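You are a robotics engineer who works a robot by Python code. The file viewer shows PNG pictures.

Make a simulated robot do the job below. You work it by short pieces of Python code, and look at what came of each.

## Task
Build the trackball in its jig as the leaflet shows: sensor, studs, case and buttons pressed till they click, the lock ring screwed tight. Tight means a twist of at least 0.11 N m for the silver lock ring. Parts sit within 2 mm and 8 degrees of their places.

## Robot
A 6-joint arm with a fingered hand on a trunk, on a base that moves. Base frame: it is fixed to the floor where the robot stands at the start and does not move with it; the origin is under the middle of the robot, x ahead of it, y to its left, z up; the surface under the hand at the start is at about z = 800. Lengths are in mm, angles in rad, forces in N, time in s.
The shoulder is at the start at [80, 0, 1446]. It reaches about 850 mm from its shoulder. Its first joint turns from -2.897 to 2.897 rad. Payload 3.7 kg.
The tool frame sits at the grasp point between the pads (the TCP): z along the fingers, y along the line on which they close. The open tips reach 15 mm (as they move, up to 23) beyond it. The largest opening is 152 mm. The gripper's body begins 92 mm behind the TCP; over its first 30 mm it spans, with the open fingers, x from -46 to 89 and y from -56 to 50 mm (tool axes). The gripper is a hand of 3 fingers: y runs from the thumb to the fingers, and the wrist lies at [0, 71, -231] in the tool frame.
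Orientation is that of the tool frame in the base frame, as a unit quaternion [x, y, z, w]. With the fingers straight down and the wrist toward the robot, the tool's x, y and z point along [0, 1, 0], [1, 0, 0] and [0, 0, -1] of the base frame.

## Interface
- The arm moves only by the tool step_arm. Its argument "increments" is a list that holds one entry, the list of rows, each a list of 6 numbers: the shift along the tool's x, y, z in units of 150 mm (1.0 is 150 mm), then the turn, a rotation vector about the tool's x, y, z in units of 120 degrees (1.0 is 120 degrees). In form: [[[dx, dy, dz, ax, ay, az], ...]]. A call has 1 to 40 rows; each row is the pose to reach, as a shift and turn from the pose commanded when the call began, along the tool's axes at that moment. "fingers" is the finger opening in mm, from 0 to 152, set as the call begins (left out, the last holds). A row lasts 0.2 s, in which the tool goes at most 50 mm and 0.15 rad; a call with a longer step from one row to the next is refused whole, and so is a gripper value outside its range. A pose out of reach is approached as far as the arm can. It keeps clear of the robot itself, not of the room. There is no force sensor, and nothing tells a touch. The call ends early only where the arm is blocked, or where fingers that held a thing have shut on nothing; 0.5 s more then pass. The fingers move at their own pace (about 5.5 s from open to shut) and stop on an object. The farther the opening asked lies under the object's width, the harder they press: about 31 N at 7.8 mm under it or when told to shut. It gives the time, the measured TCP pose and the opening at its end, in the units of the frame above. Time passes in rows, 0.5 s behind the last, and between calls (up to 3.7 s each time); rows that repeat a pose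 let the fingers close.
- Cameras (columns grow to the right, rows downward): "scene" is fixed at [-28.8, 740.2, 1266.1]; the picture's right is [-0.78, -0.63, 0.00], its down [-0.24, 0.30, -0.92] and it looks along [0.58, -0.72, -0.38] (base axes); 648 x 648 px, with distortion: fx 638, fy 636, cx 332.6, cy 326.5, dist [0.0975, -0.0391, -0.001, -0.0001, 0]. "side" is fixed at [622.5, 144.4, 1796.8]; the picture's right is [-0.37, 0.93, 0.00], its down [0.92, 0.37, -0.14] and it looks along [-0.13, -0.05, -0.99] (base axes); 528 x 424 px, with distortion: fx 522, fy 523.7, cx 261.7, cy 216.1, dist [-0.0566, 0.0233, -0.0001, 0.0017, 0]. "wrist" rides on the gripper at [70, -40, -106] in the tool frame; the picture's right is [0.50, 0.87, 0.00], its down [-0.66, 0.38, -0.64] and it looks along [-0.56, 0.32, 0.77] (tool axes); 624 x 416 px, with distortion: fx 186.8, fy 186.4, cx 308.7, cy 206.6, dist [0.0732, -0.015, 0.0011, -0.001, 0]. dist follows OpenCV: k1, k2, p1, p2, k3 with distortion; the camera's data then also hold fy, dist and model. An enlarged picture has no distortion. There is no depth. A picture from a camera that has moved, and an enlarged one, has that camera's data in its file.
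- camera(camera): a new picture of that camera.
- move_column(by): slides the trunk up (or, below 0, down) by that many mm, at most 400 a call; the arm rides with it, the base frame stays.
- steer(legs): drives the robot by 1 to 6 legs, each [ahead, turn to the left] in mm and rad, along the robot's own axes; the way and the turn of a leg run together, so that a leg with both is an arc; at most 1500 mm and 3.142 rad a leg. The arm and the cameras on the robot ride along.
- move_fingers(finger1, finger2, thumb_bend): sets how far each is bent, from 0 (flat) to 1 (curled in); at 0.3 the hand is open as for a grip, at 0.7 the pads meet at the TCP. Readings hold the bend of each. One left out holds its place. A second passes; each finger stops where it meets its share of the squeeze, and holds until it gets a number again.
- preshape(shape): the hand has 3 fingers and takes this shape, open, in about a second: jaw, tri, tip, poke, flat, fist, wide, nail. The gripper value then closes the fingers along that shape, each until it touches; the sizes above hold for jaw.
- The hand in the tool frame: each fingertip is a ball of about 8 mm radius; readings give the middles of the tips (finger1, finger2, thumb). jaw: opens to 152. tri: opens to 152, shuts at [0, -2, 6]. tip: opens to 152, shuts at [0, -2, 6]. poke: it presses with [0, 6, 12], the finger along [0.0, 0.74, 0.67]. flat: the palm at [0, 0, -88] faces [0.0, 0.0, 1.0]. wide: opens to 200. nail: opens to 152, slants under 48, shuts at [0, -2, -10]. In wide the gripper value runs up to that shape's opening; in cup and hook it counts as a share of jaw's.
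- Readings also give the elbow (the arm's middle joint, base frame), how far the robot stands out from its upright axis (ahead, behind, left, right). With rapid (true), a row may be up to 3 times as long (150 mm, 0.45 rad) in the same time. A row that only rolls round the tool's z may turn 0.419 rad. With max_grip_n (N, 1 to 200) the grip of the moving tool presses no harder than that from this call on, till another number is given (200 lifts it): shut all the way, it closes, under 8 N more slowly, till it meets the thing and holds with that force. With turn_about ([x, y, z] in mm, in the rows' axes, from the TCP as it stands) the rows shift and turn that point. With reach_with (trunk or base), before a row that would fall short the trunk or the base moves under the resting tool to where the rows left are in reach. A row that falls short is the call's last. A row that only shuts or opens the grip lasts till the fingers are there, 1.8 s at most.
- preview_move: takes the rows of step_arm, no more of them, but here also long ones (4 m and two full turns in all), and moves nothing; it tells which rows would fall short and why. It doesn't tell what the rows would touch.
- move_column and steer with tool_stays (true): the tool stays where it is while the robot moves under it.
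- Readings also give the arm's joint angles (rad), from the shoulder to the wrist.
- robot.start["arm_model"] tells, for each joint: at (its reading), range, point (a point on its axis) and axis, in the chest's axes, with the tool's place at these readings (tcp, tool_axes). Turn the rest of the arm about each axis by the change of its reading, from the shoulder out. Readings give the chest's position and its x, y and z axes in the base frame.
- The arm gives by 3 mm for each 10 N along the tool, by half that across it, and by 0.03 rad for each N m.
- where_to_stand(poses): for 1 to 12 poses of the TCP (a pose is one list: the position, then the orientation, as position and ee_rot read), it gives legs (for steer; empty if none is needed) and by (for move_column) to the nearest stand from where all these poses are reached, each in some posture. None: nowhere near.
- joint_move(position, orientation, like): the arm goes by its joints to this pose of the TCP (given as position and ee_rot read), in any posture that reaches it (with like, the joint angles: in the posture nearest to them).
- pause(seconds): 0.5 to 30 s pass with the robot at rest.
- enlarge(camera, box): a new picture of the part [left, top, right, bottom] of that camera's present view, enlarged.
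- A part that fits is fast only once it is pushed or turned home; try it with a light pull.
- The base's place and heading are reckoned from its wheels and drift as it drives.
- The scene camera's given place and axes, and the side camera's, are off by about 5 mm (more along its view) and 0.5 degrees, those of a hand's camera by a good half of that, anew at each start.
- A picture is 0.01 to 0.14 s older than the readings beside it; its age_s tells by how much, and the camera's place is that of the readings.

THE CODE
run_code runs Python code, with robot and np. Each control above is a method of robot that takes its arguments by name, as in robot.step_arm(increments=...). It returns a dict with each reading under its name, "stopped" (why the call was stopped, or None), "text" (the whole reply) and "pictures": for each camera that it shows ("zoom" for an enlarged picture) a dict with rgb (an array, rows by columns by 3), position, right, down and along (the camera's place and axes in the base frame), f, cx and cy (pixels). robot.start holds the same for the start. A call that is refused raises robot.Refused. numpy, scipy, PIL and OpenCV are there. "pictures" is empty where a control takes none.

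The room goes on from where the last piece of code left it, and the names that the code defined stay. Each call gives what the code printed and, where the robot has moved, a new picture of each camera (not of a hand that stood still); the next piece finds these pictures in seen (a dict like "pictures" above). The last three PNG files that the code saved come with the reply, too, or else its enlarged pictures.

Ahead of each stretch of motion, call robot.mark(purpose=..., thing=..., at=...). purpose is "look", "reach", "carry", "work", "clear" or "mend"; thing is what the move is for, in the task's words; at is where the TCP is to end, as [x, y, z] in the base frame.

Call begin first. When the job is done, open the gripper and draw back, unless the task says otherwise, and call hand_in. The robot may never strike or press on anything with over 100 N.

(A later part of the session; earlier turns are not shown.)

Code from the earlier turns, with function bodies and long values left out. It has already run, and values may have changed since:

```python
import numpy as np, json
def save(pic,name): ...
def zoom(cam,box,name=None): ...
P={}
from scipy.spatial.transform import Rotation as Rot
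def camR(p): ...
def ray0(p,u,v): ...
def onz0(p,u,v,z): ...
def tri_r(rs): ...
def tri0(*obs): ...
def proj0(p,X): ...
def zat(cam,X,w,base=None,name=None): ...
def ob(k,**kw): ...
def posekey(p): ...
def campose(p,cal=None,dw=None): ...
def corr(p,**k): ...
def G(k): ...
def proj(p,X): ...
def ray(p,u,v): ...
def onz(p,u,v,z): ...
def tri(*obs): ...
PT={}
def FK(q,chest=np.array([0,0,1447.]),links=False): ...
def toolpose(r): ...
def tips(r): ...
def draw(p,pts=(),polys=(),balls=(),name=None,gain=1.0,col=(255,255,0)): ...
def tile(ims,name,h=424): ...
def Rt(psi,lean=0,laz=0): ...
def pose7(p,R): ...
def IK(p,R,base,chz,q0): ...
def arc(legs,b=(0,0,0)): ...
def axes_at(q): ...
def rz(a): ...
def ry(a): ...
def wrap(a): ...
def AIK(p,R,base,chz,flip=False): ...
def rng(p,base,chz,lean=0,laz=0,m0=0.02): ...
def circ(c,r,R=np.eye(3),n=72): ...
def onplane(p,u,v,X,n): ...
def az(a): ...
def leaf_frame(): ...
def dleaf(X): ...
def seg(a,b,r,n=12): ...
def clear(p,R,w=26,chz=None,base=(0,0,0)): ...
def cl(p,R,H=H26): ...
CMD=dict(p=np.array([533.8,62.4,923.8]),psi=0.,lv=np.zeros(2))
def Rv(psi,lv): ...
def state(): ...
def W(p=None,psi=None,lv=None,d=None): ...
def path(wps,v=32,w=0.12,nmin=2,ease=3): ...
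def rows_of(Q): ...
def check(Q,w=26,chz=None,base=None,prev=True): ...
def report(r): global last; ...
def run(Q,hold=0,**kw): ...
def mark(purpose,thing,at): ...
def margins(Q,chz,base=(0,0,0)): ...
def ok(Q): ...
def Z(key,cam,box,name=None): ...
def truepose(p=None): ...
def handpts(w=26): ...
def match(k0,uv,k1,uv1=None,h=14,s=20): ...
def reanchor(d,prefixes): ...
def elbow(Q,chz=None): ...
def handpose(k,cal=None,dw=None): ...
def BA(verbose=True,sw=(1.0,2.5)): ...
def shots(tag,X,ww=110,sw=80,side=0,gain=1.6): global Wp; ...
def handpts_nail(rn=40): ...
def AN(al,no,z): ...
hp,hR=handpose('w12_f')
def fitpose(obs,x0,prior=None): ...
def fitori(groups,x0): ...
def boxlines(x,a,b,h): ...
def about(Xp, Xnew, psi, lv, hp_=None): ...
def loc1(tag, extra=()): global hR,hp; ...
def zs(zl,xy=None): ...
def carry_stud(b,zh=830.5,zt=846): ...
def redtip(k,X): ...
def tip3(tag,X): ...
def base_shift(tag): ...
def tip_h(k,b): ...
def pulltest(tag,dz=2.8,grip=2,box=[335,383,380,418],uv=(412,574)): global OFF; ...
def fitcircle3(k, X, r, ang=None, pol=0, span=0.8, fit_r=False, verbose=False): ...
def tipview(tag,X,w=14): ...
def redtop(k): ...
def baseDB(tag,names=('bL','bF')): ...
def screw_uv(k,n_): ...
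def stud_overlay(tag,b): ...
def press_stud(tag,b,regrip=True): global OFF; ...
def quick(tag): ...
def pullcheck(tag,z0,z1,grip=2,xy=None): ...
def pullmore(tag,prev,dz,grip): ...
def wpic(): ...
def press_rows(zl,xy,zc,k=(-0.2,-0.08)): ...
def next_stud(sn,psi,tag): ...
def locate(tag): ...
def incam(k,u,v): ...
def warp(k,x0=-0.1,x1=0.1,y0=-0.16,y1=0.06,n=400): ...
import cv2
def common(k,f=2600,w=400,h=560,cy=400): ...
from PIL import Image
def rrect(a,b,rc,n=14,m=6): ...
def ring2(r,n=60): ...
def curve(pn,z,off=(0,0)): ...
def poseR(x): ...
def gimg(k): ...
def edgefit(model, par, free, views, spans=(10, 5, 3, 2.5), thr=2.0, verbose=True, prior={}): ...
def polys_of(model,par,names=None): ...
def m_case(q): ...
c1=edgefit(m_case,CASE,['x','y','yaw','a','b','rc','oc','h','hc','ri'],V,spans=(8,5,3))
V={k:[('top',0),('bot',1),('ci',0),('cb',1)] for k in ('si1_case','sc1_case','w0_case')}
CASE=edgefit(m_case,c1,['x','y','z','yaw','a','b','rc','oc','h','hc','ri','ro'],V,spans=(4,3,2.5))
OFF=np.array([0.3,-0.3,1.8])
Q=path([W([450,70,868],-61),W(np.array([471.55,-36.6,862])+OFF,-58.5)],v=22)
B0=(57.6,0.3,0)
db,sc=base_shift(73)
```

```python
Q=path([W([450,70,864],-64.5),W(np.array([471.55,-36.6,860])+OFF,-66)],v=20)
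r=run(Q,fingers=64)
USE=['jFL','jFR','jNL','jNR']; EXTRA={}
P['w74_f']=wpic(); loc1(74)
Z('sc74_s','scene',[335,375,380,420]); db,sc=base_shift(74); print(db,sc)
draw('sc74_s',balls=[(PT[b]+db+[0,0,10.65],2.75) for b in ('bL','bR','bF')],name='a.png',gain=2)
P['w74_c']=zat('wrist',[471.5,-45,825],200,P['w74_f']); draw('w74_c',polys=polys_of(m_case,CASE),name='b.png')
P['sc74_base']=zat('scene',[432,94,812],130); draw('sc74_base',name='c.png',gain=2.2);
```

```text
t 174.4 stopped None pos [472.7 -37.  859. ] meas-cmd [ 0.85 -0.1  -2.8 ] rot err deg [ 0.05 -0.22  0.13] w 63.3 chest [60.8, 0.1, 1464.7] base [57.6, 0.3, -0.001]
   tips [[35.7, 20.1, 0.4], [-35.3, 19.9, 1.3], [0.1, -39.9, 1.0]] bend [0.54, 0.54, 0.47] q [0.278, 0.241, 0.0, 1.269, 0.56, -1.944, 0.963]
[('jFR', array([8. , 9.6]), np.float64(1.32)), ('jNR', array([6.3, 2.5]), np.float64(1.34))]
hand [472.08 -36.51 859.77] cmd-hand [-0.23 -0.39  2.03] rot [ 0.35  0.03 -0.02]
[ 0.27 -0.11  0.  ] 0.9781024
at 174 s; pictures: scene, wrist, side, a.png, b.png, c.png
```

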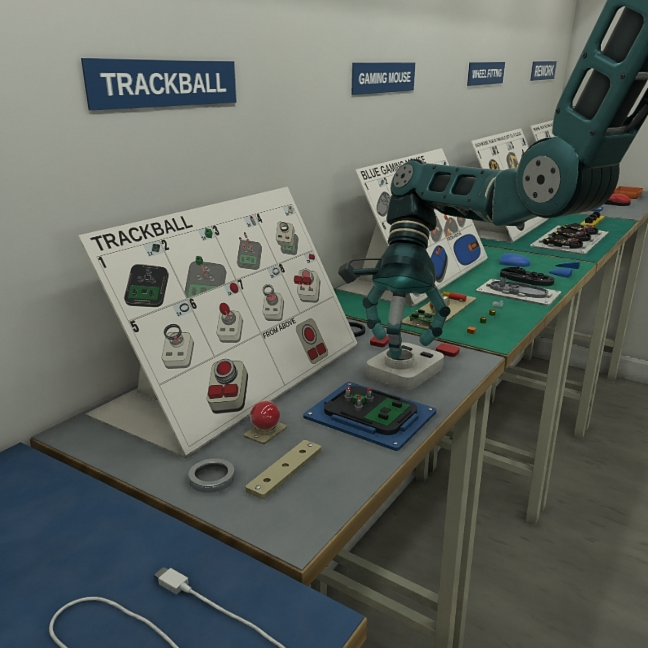

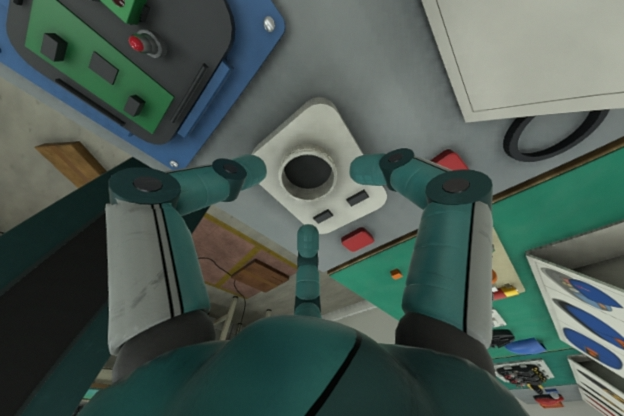

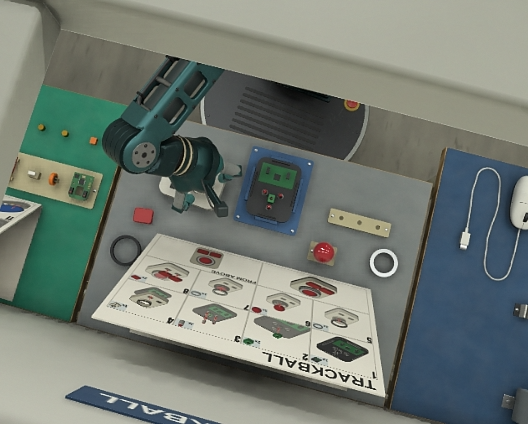

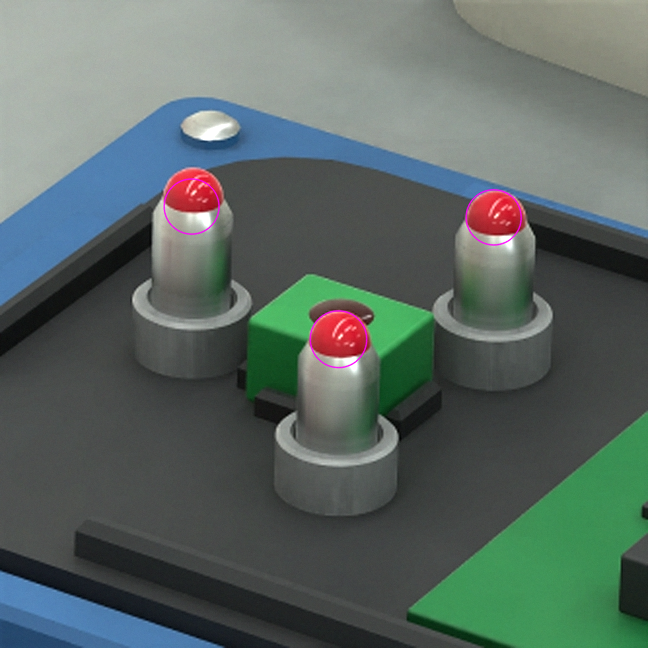

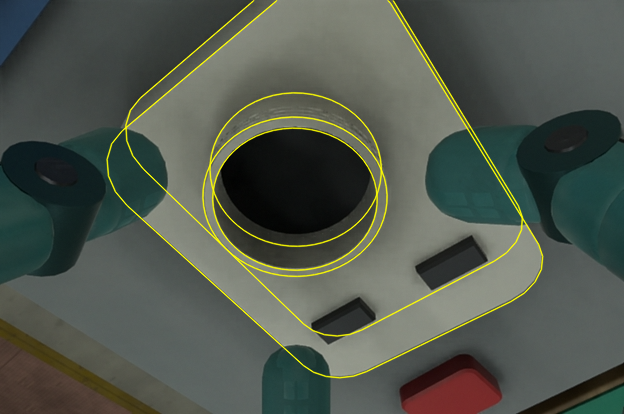

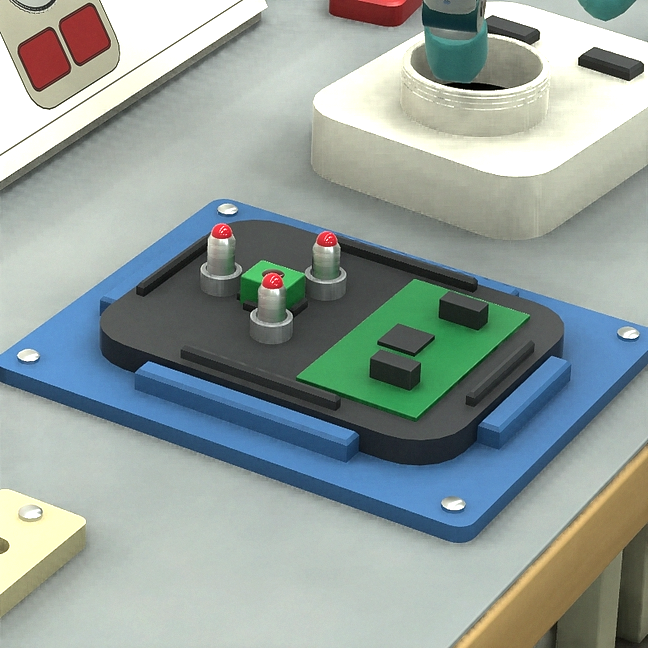

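```python
ks=[k for k in P if k.startswith('sc') and k[2:4].isdigit() and 50<=int(k[2:4])<=74]; print(ks)
def crop(k,X,mm=30,n=200,gain=2,balls=()):
    p=G(k); o,_=campose(p); s=n/(mm*p['f']/np.linalg.norm(np.array(X)-o)); u,v=proj(p,X)[0]
    im=draw(k,balls=balls,gain=gain); im=cv2.warpAffine(im,np.array([[s,0,n/2-s*u],[0,s,n/2-s*v]]),(n,n),flags=cv2.INTER_CUBIC); cv2.putText(im,k,(2,14),0,0.5,(255,255,0),1); return im
def grid(ims,nc,name):
    ims=list(ims)+[np.zeros_like(ims[0])]*(-len(ims)%nc); Image.fromarray(np.vstack([np.hstack(ims[i:i+nc]) for i in range(0,len(ims),nc)])).save(name)
XF=PT['bF']+[0,0,10.65]
grid([crop(k,XF-[0,0,5],n=260,balls=[(XF,2.75)]) for k in ks if int(k[2:4])<=57],5,'a.png')
kw=[k for k in P if k.startswith('w') and k[1:3].isdigit() and 54<=int(k[1:3])<=74 and (k.endswith('_s') or k.endswith('_f'))]
grid([crop(k,XF-[0,0,5],n=260,mm=40,balls=[(XF,2.75)]) for k in kw[:10]],5,'b.png')
```

```text
['sc50_b', 'sc51_b', 'sc52_p1', 'sc53_p1', 'sc54_s', 'sc54_seat', 'sc55_s', 'sc56_s', 'sc56_b', 'sc57_b', 'sc58_p0', 'sc58_p1', 'sc59_p1', 'sc60_p1', 'sc61_p1', 'sc62_b', 'sc63_s', 'sc64_s', 'sc65_s', 'sc66_s', 'sc67_s', 'sc68_s', 'sc68_b', 'sc69_b', 'sc70_b', 'sc71_b', 'sc72_p0', 'sc72_p1', 'sc73_s', 'sc73_b', 'sc74_s', 'sc74_b', 'sc74_base']
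at 174 s; pictures: a.png, b.png
```

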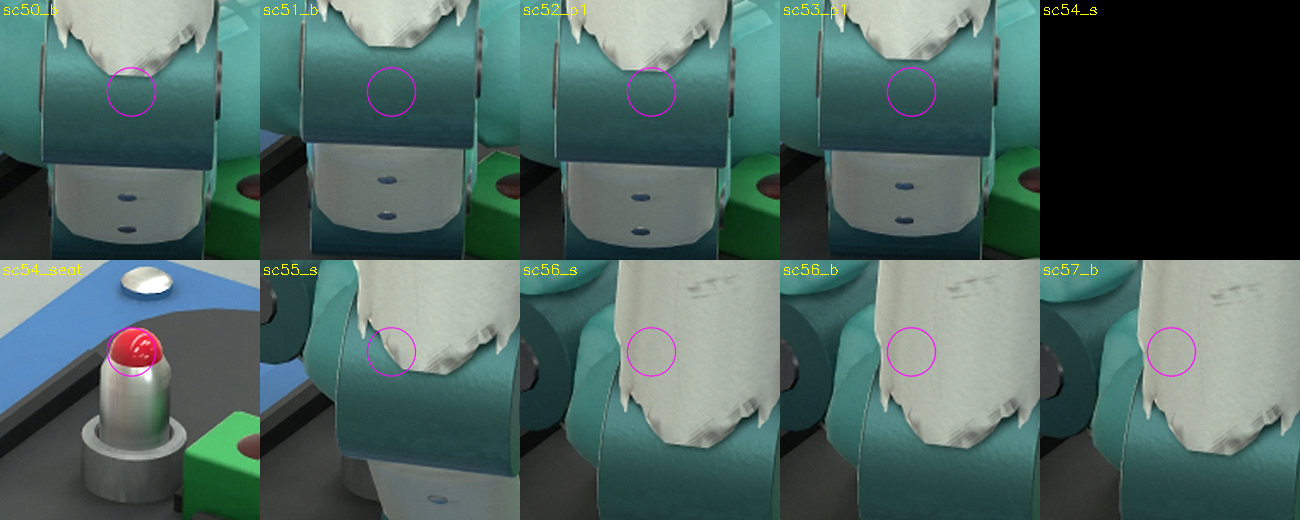

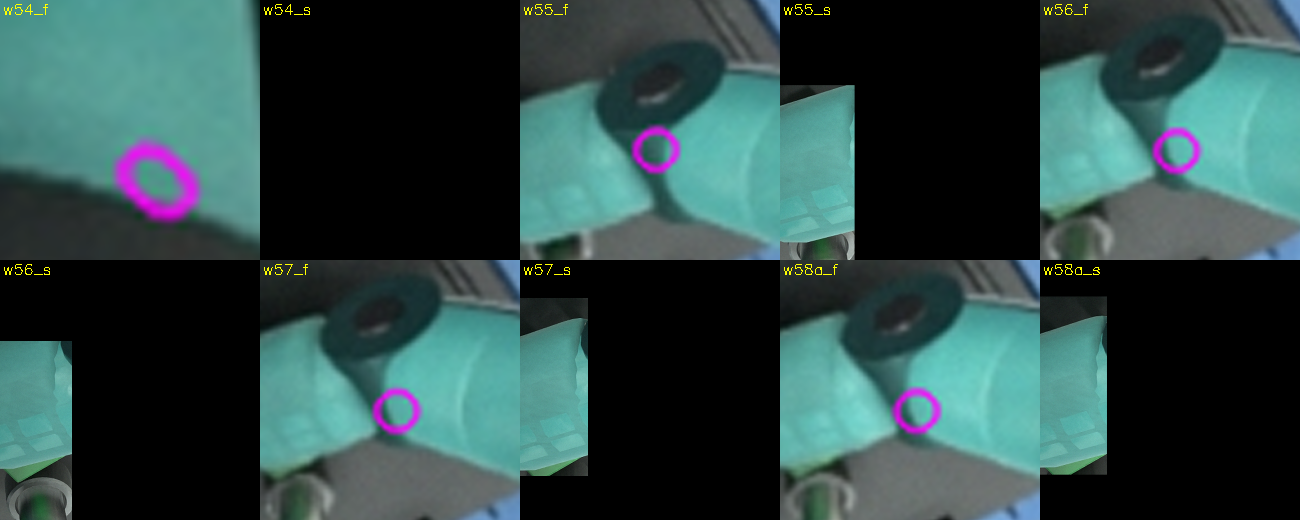

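```python
DB=db.copy(); xyF=(PT['bF']+DB)[:2]-[0.4,-0.5]
mark('mend','stud',[*xyF,821])
Q=path([W(np.r_[xyF+[0,-8],853]+OFF,-54),W(np.r_[xyF,838]+OFF,-53.3)],v=18); print(len(Q),margins(Q,1465,B0).round(2),ok(Q))
r=run(Q,fingers=15)
P['w75_f']=wpic(); loc1(75); Z('w75_s','wrist',[268,160,348,213]); draw('w75_s',balls=[(PT['bF']+DB+[0,0,11.9],2.75)],name='a.png',gain=2);
```

```text
11 [0.06 0.07 0.08 0.09 0.1  0.11 0.13 0.14 0.17 0.21 0.23] True
t 176.9 stopped None pos [467.2  98.2 836. ] meas-cmd [-0.95 -0.08 -3.8 ] rot err deg [-0.04 -0.25 -0.34] w 15.0 chest [61.0, 0.1, 1464.7] base [57.6, 0.3, -0.001]
   tips [[13.8, 9.2, -9.5], [-13.1, 8.2, -9.7], [-0.3, -16.3, -10.2]] bend [0.72, 0.72, 0.58] q [-0.112, 0.248, 0.0, 1.171, 0.602, -1.77, 1.059]
[('jFL', array([19.1,  4.6]), np.float64(1.34)), ('jNR', array([11.7,  0.6]), np.float64(1.46))]
hand [468.    98.7  836.97] cmd-hand [ 0.15 -0.42  2.83] rot [-0.09 -0.2  -0.27]
at 177 s; pictures: scene, wrist, side, a.png
```

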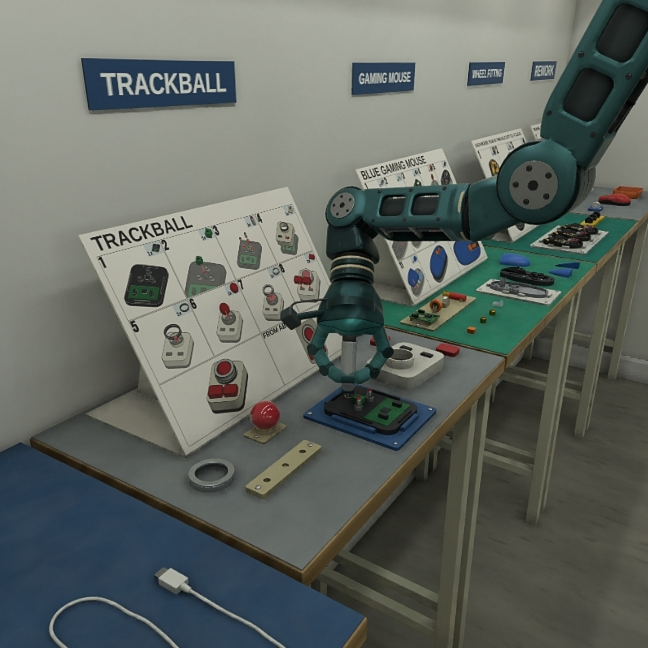

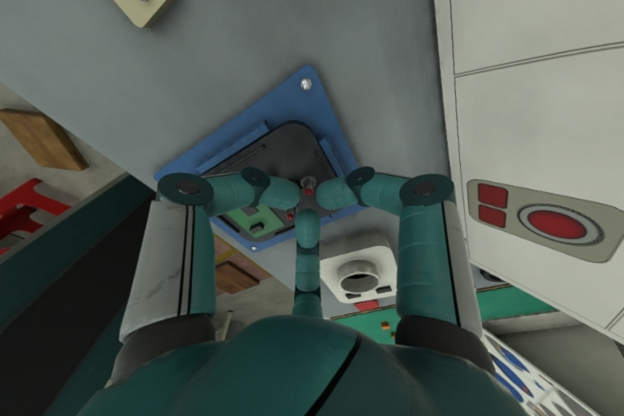

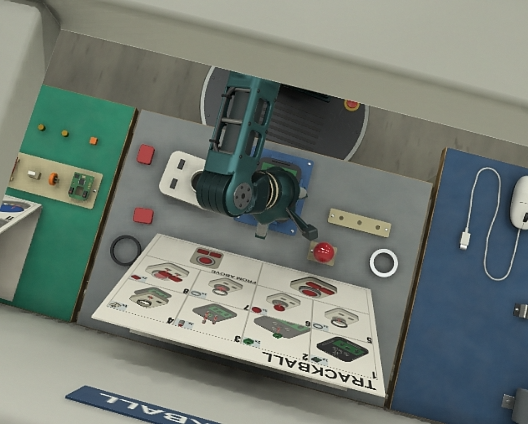

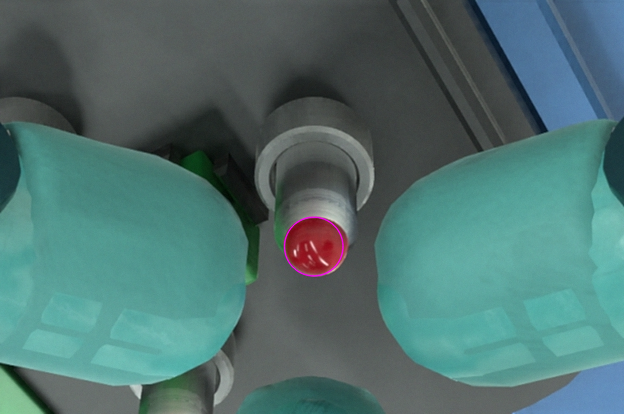

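```python
OFF=np.array([0.2,-0.4,2.4]); USE=['jFL']
r=run(zs([834,828,823,820.6],xyF))
P['w76_f']=wpic(); loc1(76); Z('w76_s','wrist',[278,175,338,215]); print(tip_h('w76_s',PT['bF']+DB), base_shift(76))
OFF=CMD['p']-hp
assert np.linalg.norm(hp[:2]-xyF)<1.2
mark('work','stud',[*xyF,818])
r=run(zs([820.4]*4,xyF),fingers=0,max_grip_n=25)
P['w77_f']=wpic(); loc1(77); Z('w77_s','wrist',[278,175,338,215]); print(tip_h('w77_s',PT['bF']+DB), base_shift(77))
r=run(press_rows([819,817.3,815.6,814,812.4,811],xyF,820,k=(-0.2,-0.05)))
P['w78_f']=wpic(); loc1(78); Z('w78_s','wrist',[278,175,338,215]); print(tip_h('w78_s',PT['bF']+DB), base_shift(78))
Image.fromarray(np.hstack([common(k) for k in ['w76_s','w77_s','w78_s','w50_s']])).save('c.png')
```

```text
t 177.9 stopped None pos [466.8  96.7 821.2] meas-cmd [-1.25 -1.48 -1.8 ] rot err deg [-0.04 -0.25 -0.34] w 15.0 chest [60.8, 0.2, 1464.7] base [57.6, 0.3, -0.001]
   tips [[13.8, 9.2, -9.5], [-13.1, 8.2, -9.7], [-0.3, -16.3, -10.2]] bend [0.72, 0.72, 0.58] q [-0.11, 0.265, 0.0, 1.08, 0.595, -1.709, 1.018]
[('jFL', array([14.8, -4.1]), np.float64(1.33))]
hand [467.41  98.73 820.93] cmd-hand [ 0.64 -0.55  2.07] rot [-0.02 -0.23 -0.41]
[468.38  98.03 832.27] (array([ 0.22, -0.1 ,  0.  ]), np.float32(0.9086134))
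t 179.5 stopped None pos [468.7  96.6 820. ] meas-cmd [ 0.21 -1.43 -2.47] rot err deg [-0.04 -0.25 -0.34] w 4.2 chest [60.9, 0.2, 1464.7] base [57.6, 0.3, -0.001]
   tips [[9.4, 5.7, -11.7], [-8.2, 3.9, -9.9], [-0.9, -8.6, -12.1]] bend [0.74, 0.75, 0.92] q [-0.108, 0.269, 0.0, 1.072, 0.595, -1.705, 1.012]
[('jFL', array([5.4, 7.1]), np.float64(1.33))]
hand [468.43  97.98 820.63] cmd-hand [0.06 0.05 1.84] rot [ 0.03 -0.25 -0.34]
[469.14  97.69 832.61] (array([ 0.41, -0.13,  0.  ]), np.float32(0.9192324))
t 180.8 stopped None pos [467.5  98.5 817.6] meas-cmd [0.81 0.92 4.53] rot err deg [ 0.25 -0.76 -0.45] w 4.7 chest [57.4, -0.8, 1462.9] base [57.6, 0.3, -0.001]
   tips [[9.4, 5.7, -11.7], [-7.5, 5.3, -10.5], [-0.9, -8.6, -12.1]] bend [0.75, 0.75, 0.92] q [-0.11, 0.271, 0.0, 1.056, 0.595, -1.689, 1.002]
[('jFL', array([9.3, 7.5]), np.float64(1.31))]
hand [468.02  98.16 817.9 ] cmd-hand [-1.32 -0.58 -4.84] rot [ 0.23 -0.78 -0.3 ]
[468.41  98.01 830.7 ] (array([0.12, 0.02, 0.  ]), np.float32(0.9115296))
at 181 s; pictures: scene, wrist, side, c.png
```

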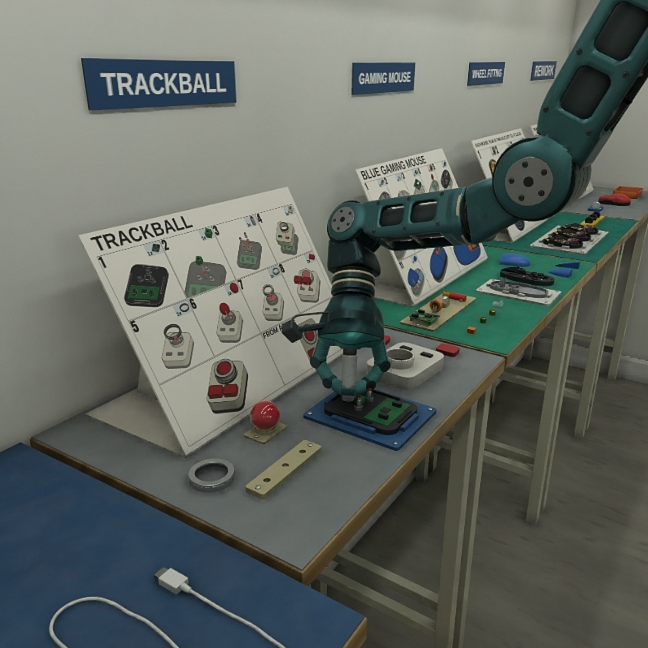

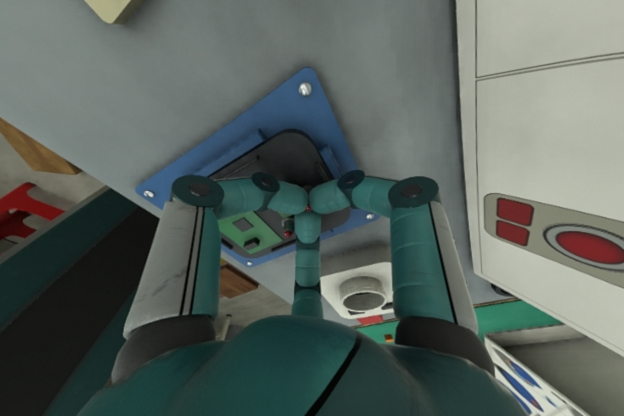

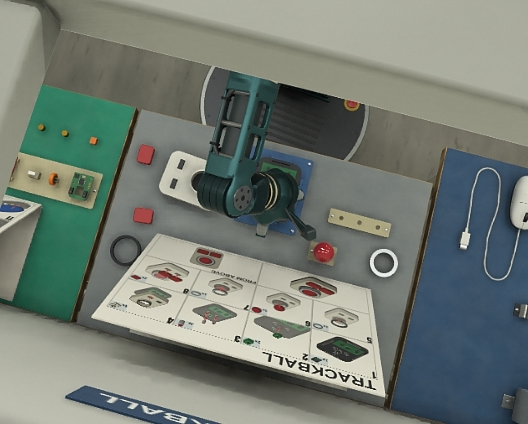

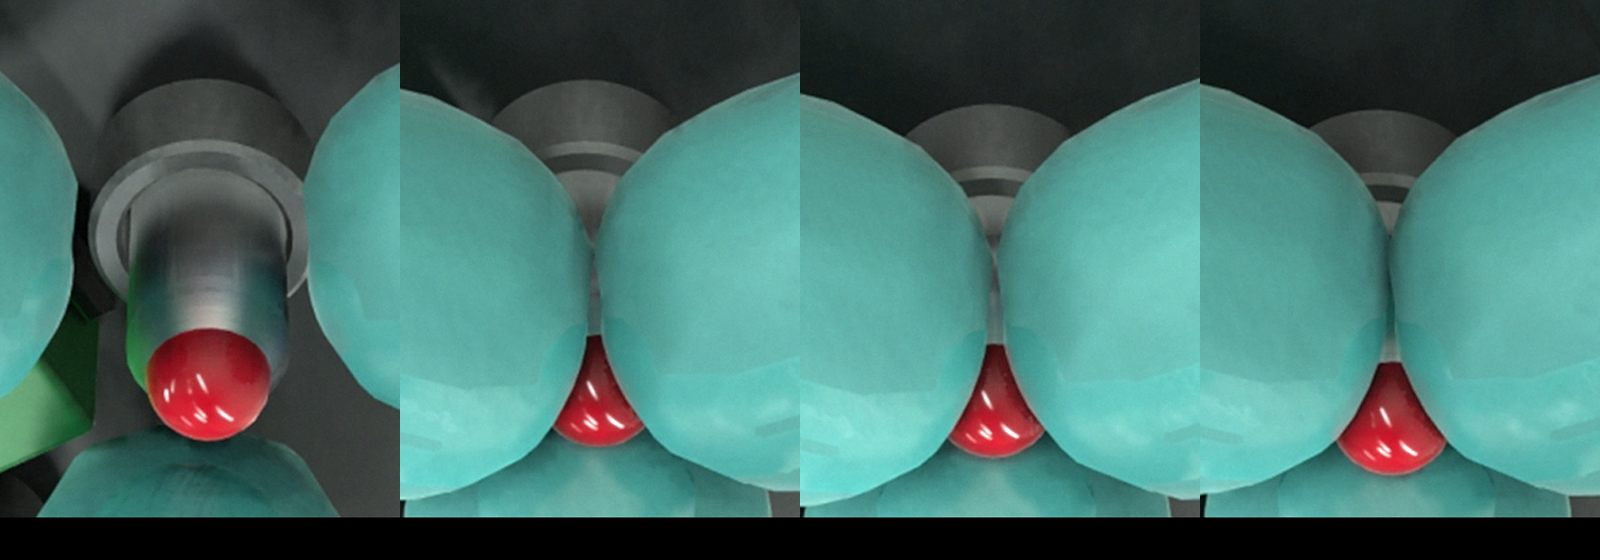

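```python
OFF=np.array([0.1,-0.1,1.9])
mark('work','stud',[468,98.2,819.7])
pullcheck(79,817.6,819.9,grip=2,xy=[468.0,98.2])
for k in ['w79a_s','w79b_s']: print(tip_h(k,PT['bF']+DB))
Image.fromarray(np.hstack([common(k) for k in ['w78_s','w79a_s','w79b_s']])).save('c.png')
```

```text
t 182.5 stopped None pos [467.3  98.4 817.7] meas-cmd [-0.8  0.3 -1.8] rot err deg [-0.   -0.36 -0.34] w 5.9 chest [59.7, 0.5, 1463.8] base [57.6, 0.3, -0.001]
   tips [[9.4, 5.7, -11.7], [-7.5, 5.3, -10.5], [-0.4, -9.6, -10.7]] bend [0.74, 0.74, 0.92] q [-0.11, 0.271, 0.0, 1.063, 0.593, -1.698, 1.009]
[('jFL', array([6.9, 4.4]), np.float64(1.31))]
hand [467.83  98.32 817.86] cmd-hand [ 0.27 -0.22  1.64] rot [ 0.05 -0.37 -0.39]
t 183.5 stopped None pos [467.7  97.3 819.9] meas-cmd [-0.4 -0.8 -1.9] rot err deg [-0.   -0.36 -0.34] w 5.5 chest [60.1, 0.7, 1463.8] base [57.6, 0.3, -0.001]
   tips [[10.4, 6.3, -10.3], [-8.5, 5.1, -11.1], [-0.6, -10.5, -9.7]] bend [0.74, 0.74, 0.91] q [-0.11, 0.267, 0.0, 1.073, 0.595, -1.705, 1.014]
[('jFL', array([12.5, 10.4]), np.float64(1.29))]
hand [467.65  98.36 819.37] cmd-hand [ 0.45 -0.26  2.43] rot [ 0.03 -0.32 -0.37]
base moved px [array([ 0.2 , -0.26]), array([ 0.7 , -0.15])]
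[468.21  98.1  830.36]
[468.29  98.06 830.68]
at 183 s; pictures: scene, wrist, side, a.png, b.png, c.png
```

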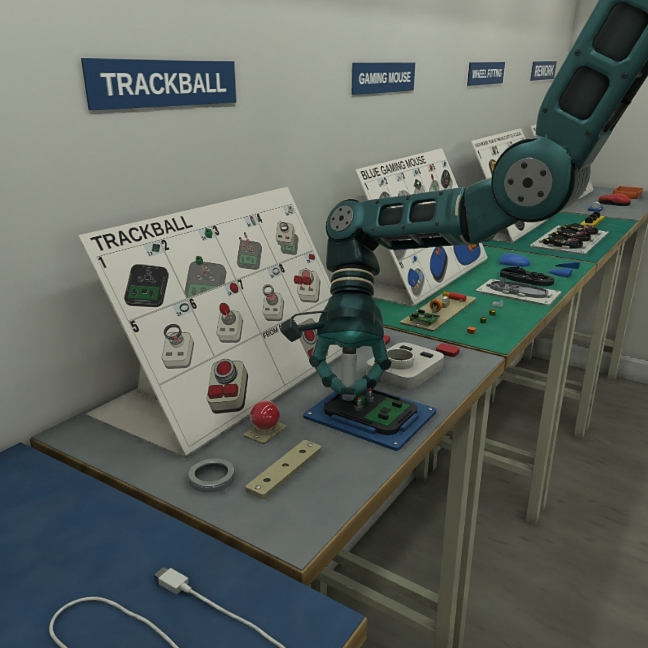

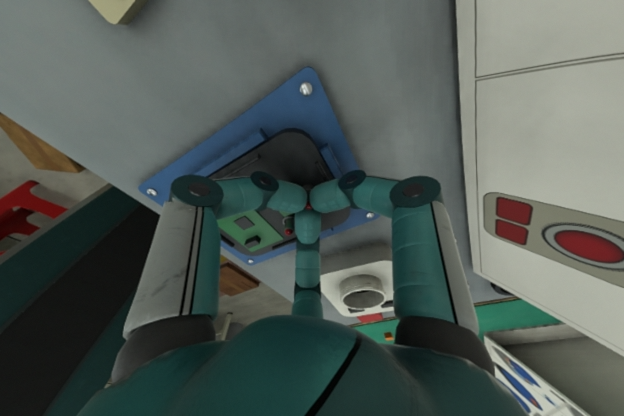

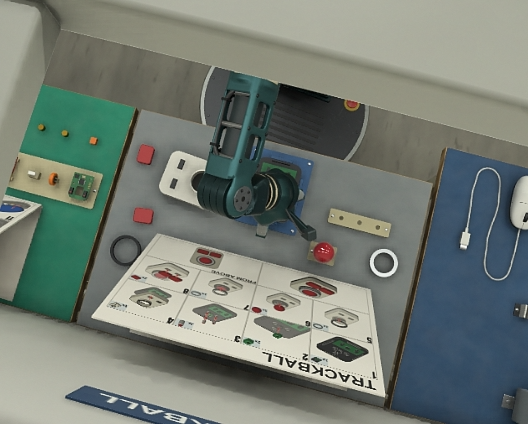

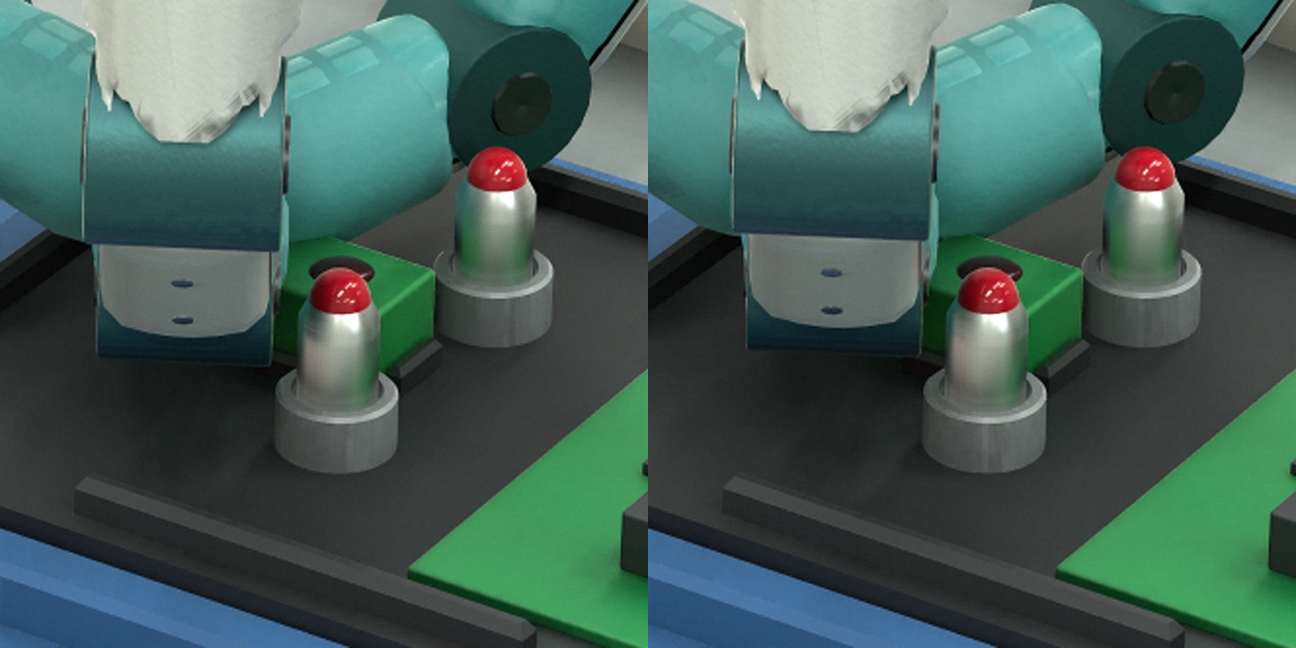

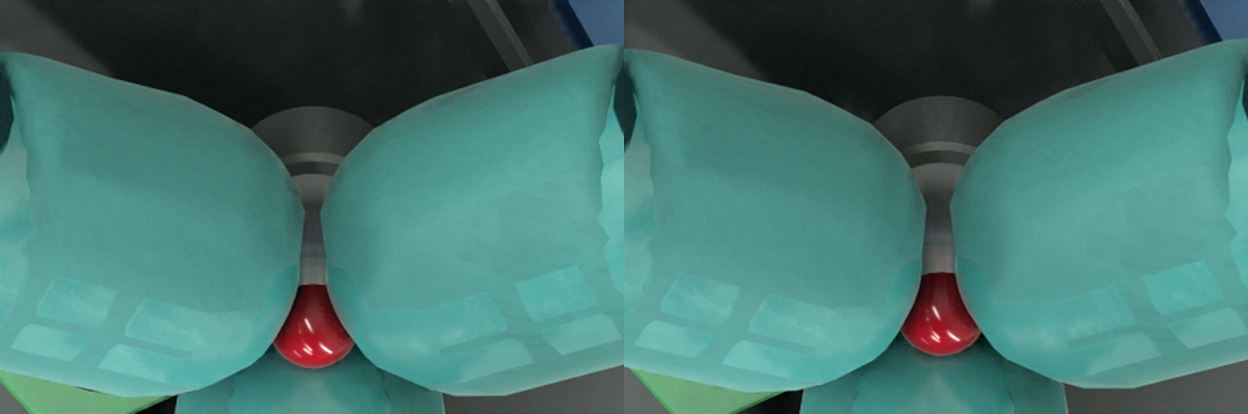

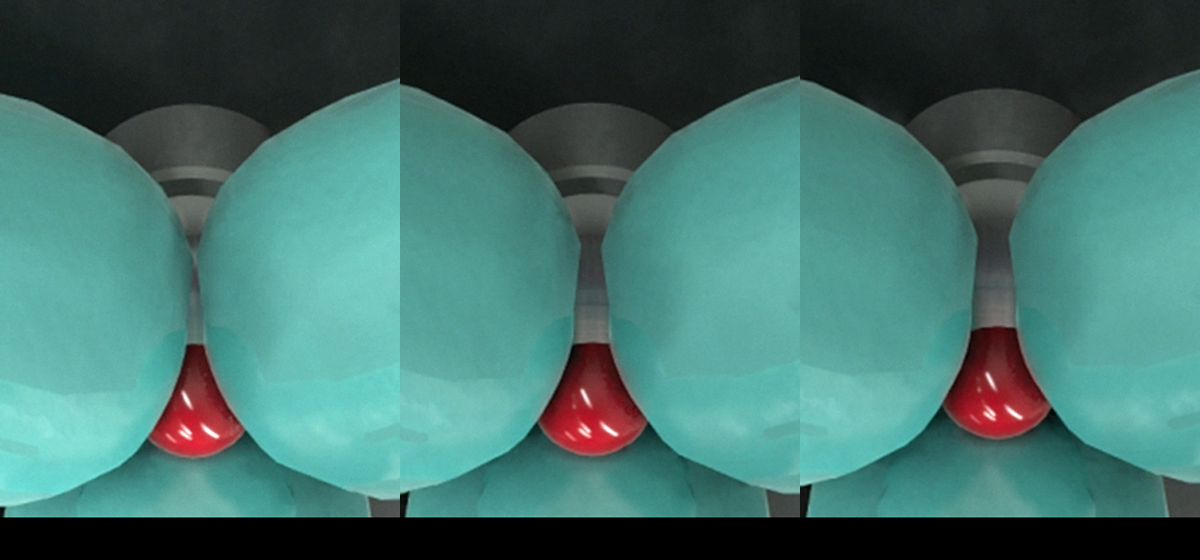

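```python
mark('clear','stud',[468,98.2,843])
r=run(zs([820,820.5,824,832,843]),fingers=13)
mark('reach','case',[471.5,-36.6,848])
OFF=np.array([-0.1,-0.35,2.0])
Q=path([W([469,60,857],-60),W(np.array([471.55,-36.6,848])+OFF,-66)],v=22); print(len(Q),margins(Q,1464,B0).round(2),ok(Q))
r=run(Q,fingers=52)
USE=['jFL','jFR','jNL','jNR']
P['w80_f']=wpic(); loc1(80)
Z('sc80_s','scene',[335,375,380,420]); db,sc=base_shift(80); print(db,sc)
draw('sc80_s',balls=[(PT[b]+db+[0,0,10.65],2.75) for b in ('bL','bR','bF')],name='a.png',gain=2)
P['sc80_base']=zat('scene',[432,94,812],130); P['si80_base']=zat('side',[432,94,812],110); draw('si80_base',name='c.png',gain=2.2)
P['sc80_c']=zat('scene',[471,-36,840],80); draw('sc80_c',name='b.png',gain=1.5);
```

```text
t 185.6 stopped None pos [466.8  97.4 842.7] meas-cmd [-1.3 -0.7 -2.2] rot err deg [-0.   -0.36 -0.34] w 12.5 chest [60.1, 0.7, 1463.9] base [57.6, 0.3, -0.001]
   tips [[11.7, 6.6, -10.2], [-12.6, 6.8, -10.6], [-0.2, -14.2, -10.2]] bend [0.73, 0.73, 0.59] q [-0.11, 0.243, 0.0, 1.199, 0.606, -1.789, 1.072]
9 [0.2  0.18 0.16 0.14 0.13 0.11 0.11 0.1  0.1 ] True
t 188.0 stopped None pos [471.7 -37.8 847.1] meas-cmd [ 0.25 -0.85 -2.9 ] rot err deg [ 0.05 -0.22 -0.1 ] w 50.8 chest [60.2, 0.6, 1463.9] base [57.6, 0.3, -0.001]
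   tips [[28.6, 17.1, -7.1], [-28.4, 16.4, -7.8], [0.8, -33.9, -6.7]] bend [0.6, 0.6, 0.48] q [0.279, 0.248, 0.0, 1.213, 0.55, -1.899, 0.937]
[('jFR', array([ 8.3, 13.9]), np.float64(1.33)), ('jNR', array([14.1,  2.1]), np.float64(1.2))]
hand [471.95 -37.28 849.95] cmd-hand [-0.5   0.33  0.05] rot [ 0.03 -0.08 -0.23]
[ 0.26 -0.06  0.  ] 0.98154795
at 188 s; pictures: scene, wrist, side, a.png, c.png, b.png
```

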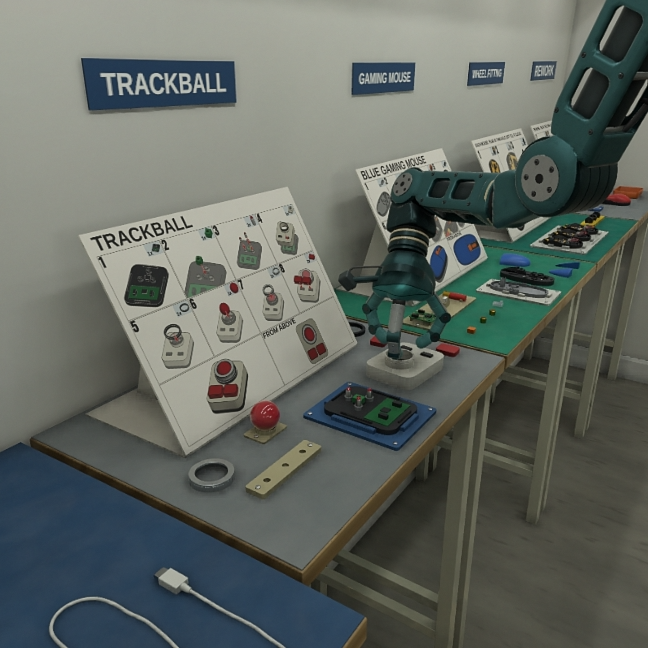

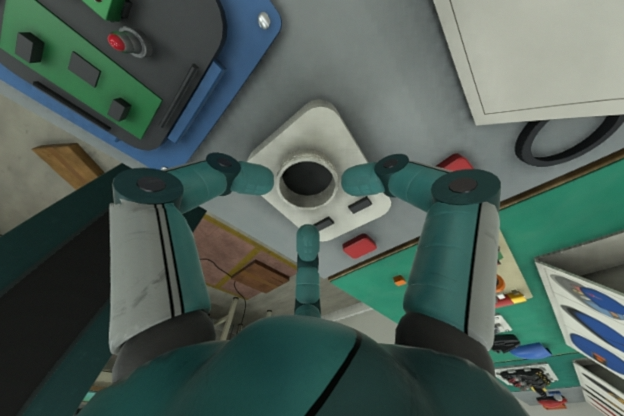

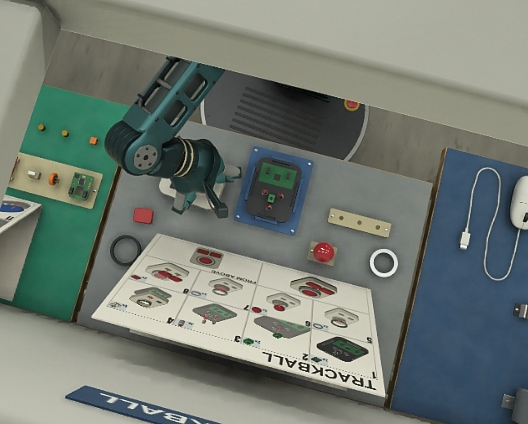

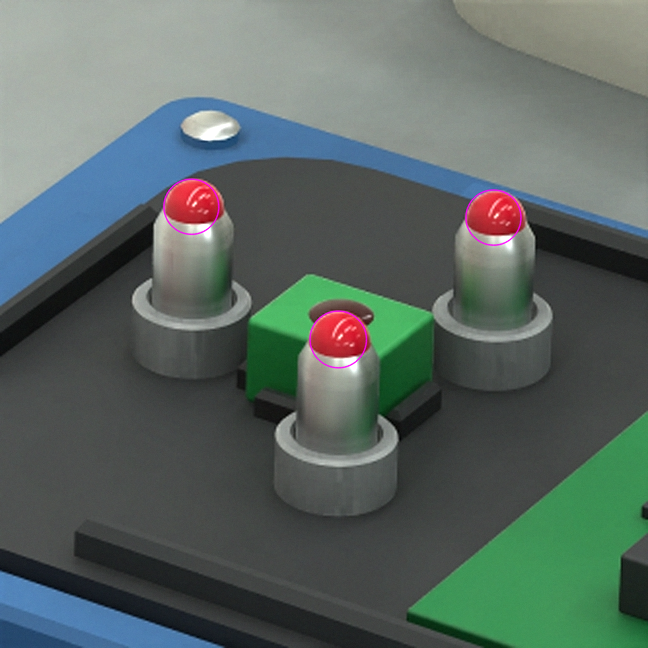

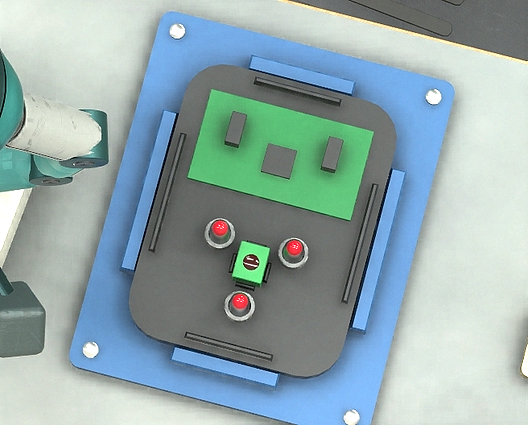

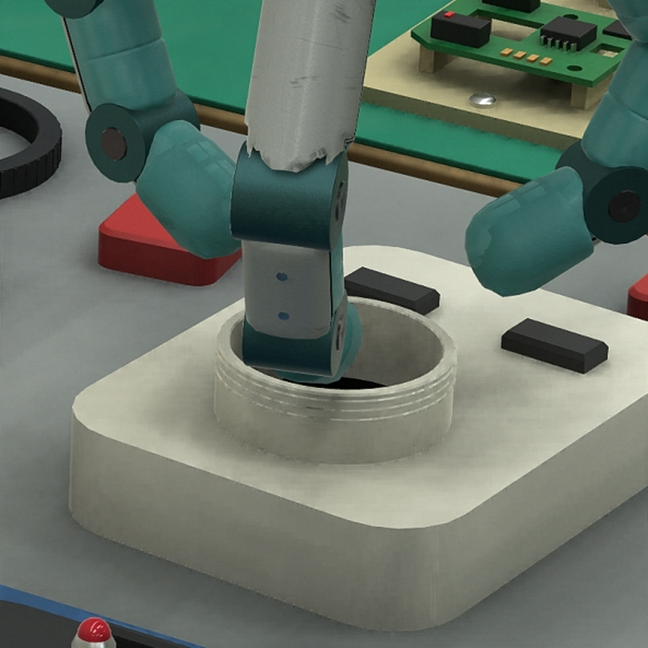

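```python
def inhand(tag,model,par,items,X=None,w=200,free=('x','y','z','yaw','rx','ry'),spans=(10,6,3,2.5),name='a.png',prior={},gain=1.3):
    kf=f'w{tag}_f'; k=f'w{tag}_c'
    if kf not in P: P[kf]=wpic()
    P[k]=zat('wrist',X if X is not None else [par['x'],par['y'],par['z']+20],w,P[kf])
    q=edgefit(model,par,list(free),{k:items},spans=spans,prior=prior); draw(k,polys=polys_of(model,q),name=name,gain=gain)
    h,R=handpose(kf); x=[q[a] for a in ('x','y','z','yaw','rx','ry')]
    return q,R.T@(np.array(x[:3])-h),R.T@poseR(x)
IC=[('top',0),('bot',1),('ci',0),('cb',1)]
q,t_,R_=inhand(80,m_case,CASE,IC,X=[471.5,-40,820],w=230)
xc=[CASE[a] for a in ('x','y','z','yaw','rx','ry')]; Rh=poseR(xc)@R_.T; hp=np.array(xc[:3])-Rh@t_; print('hand',hp,CMD['p']-hp,np.degrees(Rot.from_matrix(Rh@Rv(CMD['psi'],CMD['lv']).T).as_rotvec()))
def m_base(q): return dict(top=curve(rrect(q['a'],q['b'],q['rc']),0,(-20,0)))
BASE=dict(x=451,y=96,z=814.55,yaw=6.75,rx=0,ry=0,a=58,b=44,rc=16.1)
BASE=edgefit(m_base,BASE,['x','y','z','yaw','a','b'],{'sc80_base':[('top',0)],'si80_base':[('top',0)]},spans=(4,3,2),thr=1)
draw('sc80_base',polys=polys_of(m_base,BASE),name='b.png',gain=2.2);draw('si80_base',polys=polys_of(m_base,BASE),name='c.png',gain=2.2);
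```

```text
{'x': 471.58, 'y': -36.72, 'z': 803.07, 'yaw': 91.46, 'rx': 0.03, 'ry': 0.04}
[('w80_c', 'top', 57, 0.01), ('w80_c', 'bot', 17, 0.02), ('w80_c', 'ci', 60, 0.06), ('w80_c', 'cb', 10, 0.04)]
hand [471.89 -37.15 848.51] [-0.44  0.2   1.49] [ 0.   -0.12 -0.21]
{'x': 450.91, 'y': 95.72, 'z': 814.49, 'yaw': 6.5, 'a': 57.88, 'b': 43.95}
[('sc80_base', 'top', 70, 0.05), ('si80_base', 'top', 59, 0.06)]
at 188 s; pictures: a.png, b.png, c.png
```

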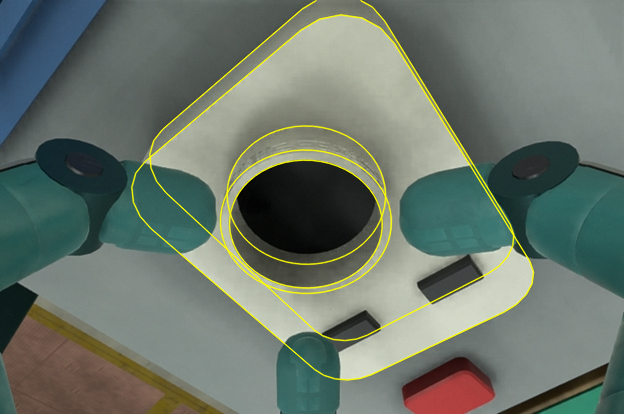

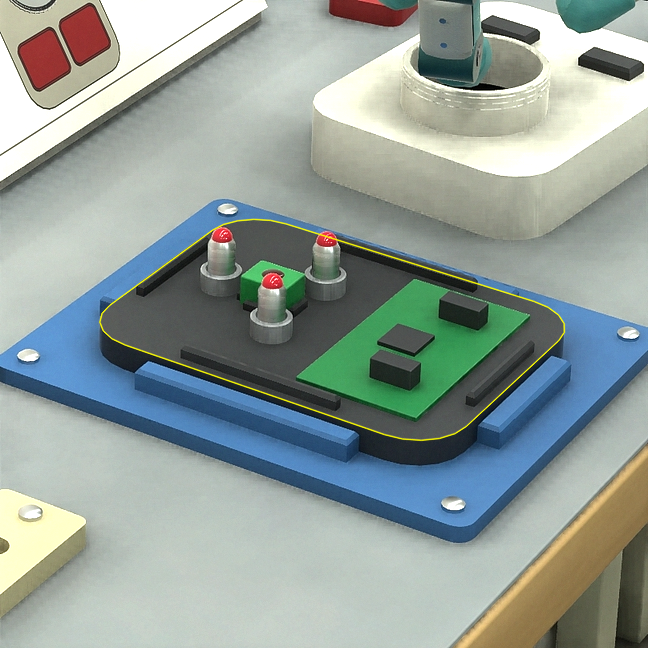

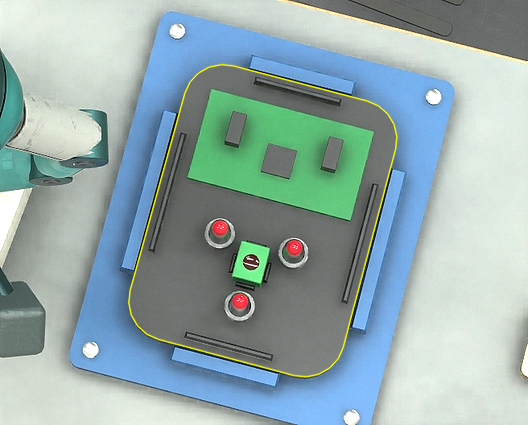

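```python
OFF=np.array([-0.3,0.1,1.7]); xyC=[471.4,-36.4]
mark('reach','case',[*xyC,824])
r=run(zs([844,837,830,826],xyC))
P['sc81_c']=zat('scene',[471,-36,835],80); draw('sc81_c',name='b.png',gain=1.5)
q,t_,R_=inhand(81,m_case,CASE,IC,X=[471.5,-40,820],w=260)
Rh=poseR(xc)@R_.T; hp=np.array(xc[:3])-Rh@t_; print('hand',hp,CMD['p']-hp)
assert np.linalg.norm(hp[:2]-xyC)<1.3 and abs(hp[2]-826)<1.2
r=run(zs([825.6,825,824.4,824.2]),fingers=0,max_grip_n=12)
q,t_,R_=inhand(82,m_case,CASE,IC,X=[471.5,-40,820],w=260); print(t_)
P['sc82_c']=zat('scene',[471,-36,835],80); draw('sc82_c',polys=polys_of(m_case,CASE,['top']),name='c.png',gain=1.5);
```

```text
t 189.2 stopped None pos [470.2 -35.3 824.5] meas-cmd [-0.9  1.  -3.2] rot err deg [ 0.16 -0.2  -0.1 ] w 50.8 chest [60.2, 0.6, 1463.9] base [57.6, 0.3, -0.001]
   tips [[28.6, 17.1, -7.1], [-28.4, 16.4, -7.8], [0.8, -33.9, -6.7]] bend [0.6, 0.6, 0.48] q [0.278, 0.265, 0.0, 1.098, 0.536, -1.815, 0.883]
{'x': 471.52, 'y': -37.53, 'z': 800.88, 'yaw': 91.45, 'rx': 0.01, 'ry': 0.04}
[('w81_c', 'top', 55, 0.02), ('w81_c', 'bot', 17, 0.04), ('w81_c', 'ci', 60, 0.05), ('w81_c', 'cb', 15, 0.05)]
hand [470.28 -36.1  825.84] [ 0.82 -0.2   1.86]
t 191.1 stopped None pos [471.1 -36.7 823.1] meas-cmd [ 0.  -0.4 -2.8] rot err deg [ 0.18 -0.31 -0.1 ] w 41.1 chest [60.1, 0.7, 1463.9] base [57.6, 0.3, -0.001]
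   tips [[25.5, 13.9, -11.0], [-24.5, 14.0, -11.1], [-0.4, -30.2, -9.3]] bend [0.65, 0.66, 0.5] q [0.279, 0.269, 0.0, 1.084, 0.536, -1.806, 0.878]
{'x': 470.94, 'y': -36.06, 'z': 801.86, 'yaw': 92.89, 'rx': -0.02, 'ry': -0.0}
[('w82_c', 'top', 61, 0.02), ('w82_c', 'bot', 16, 0.03), ('w82_c', 'ci', 54, 0.06), ('w82_c', 'cb', 14, 0.07)]
[-0.   -0.76 22.45]
at 191 s; pictures: scene, wrist, side, b.png, a.png, c.png
```

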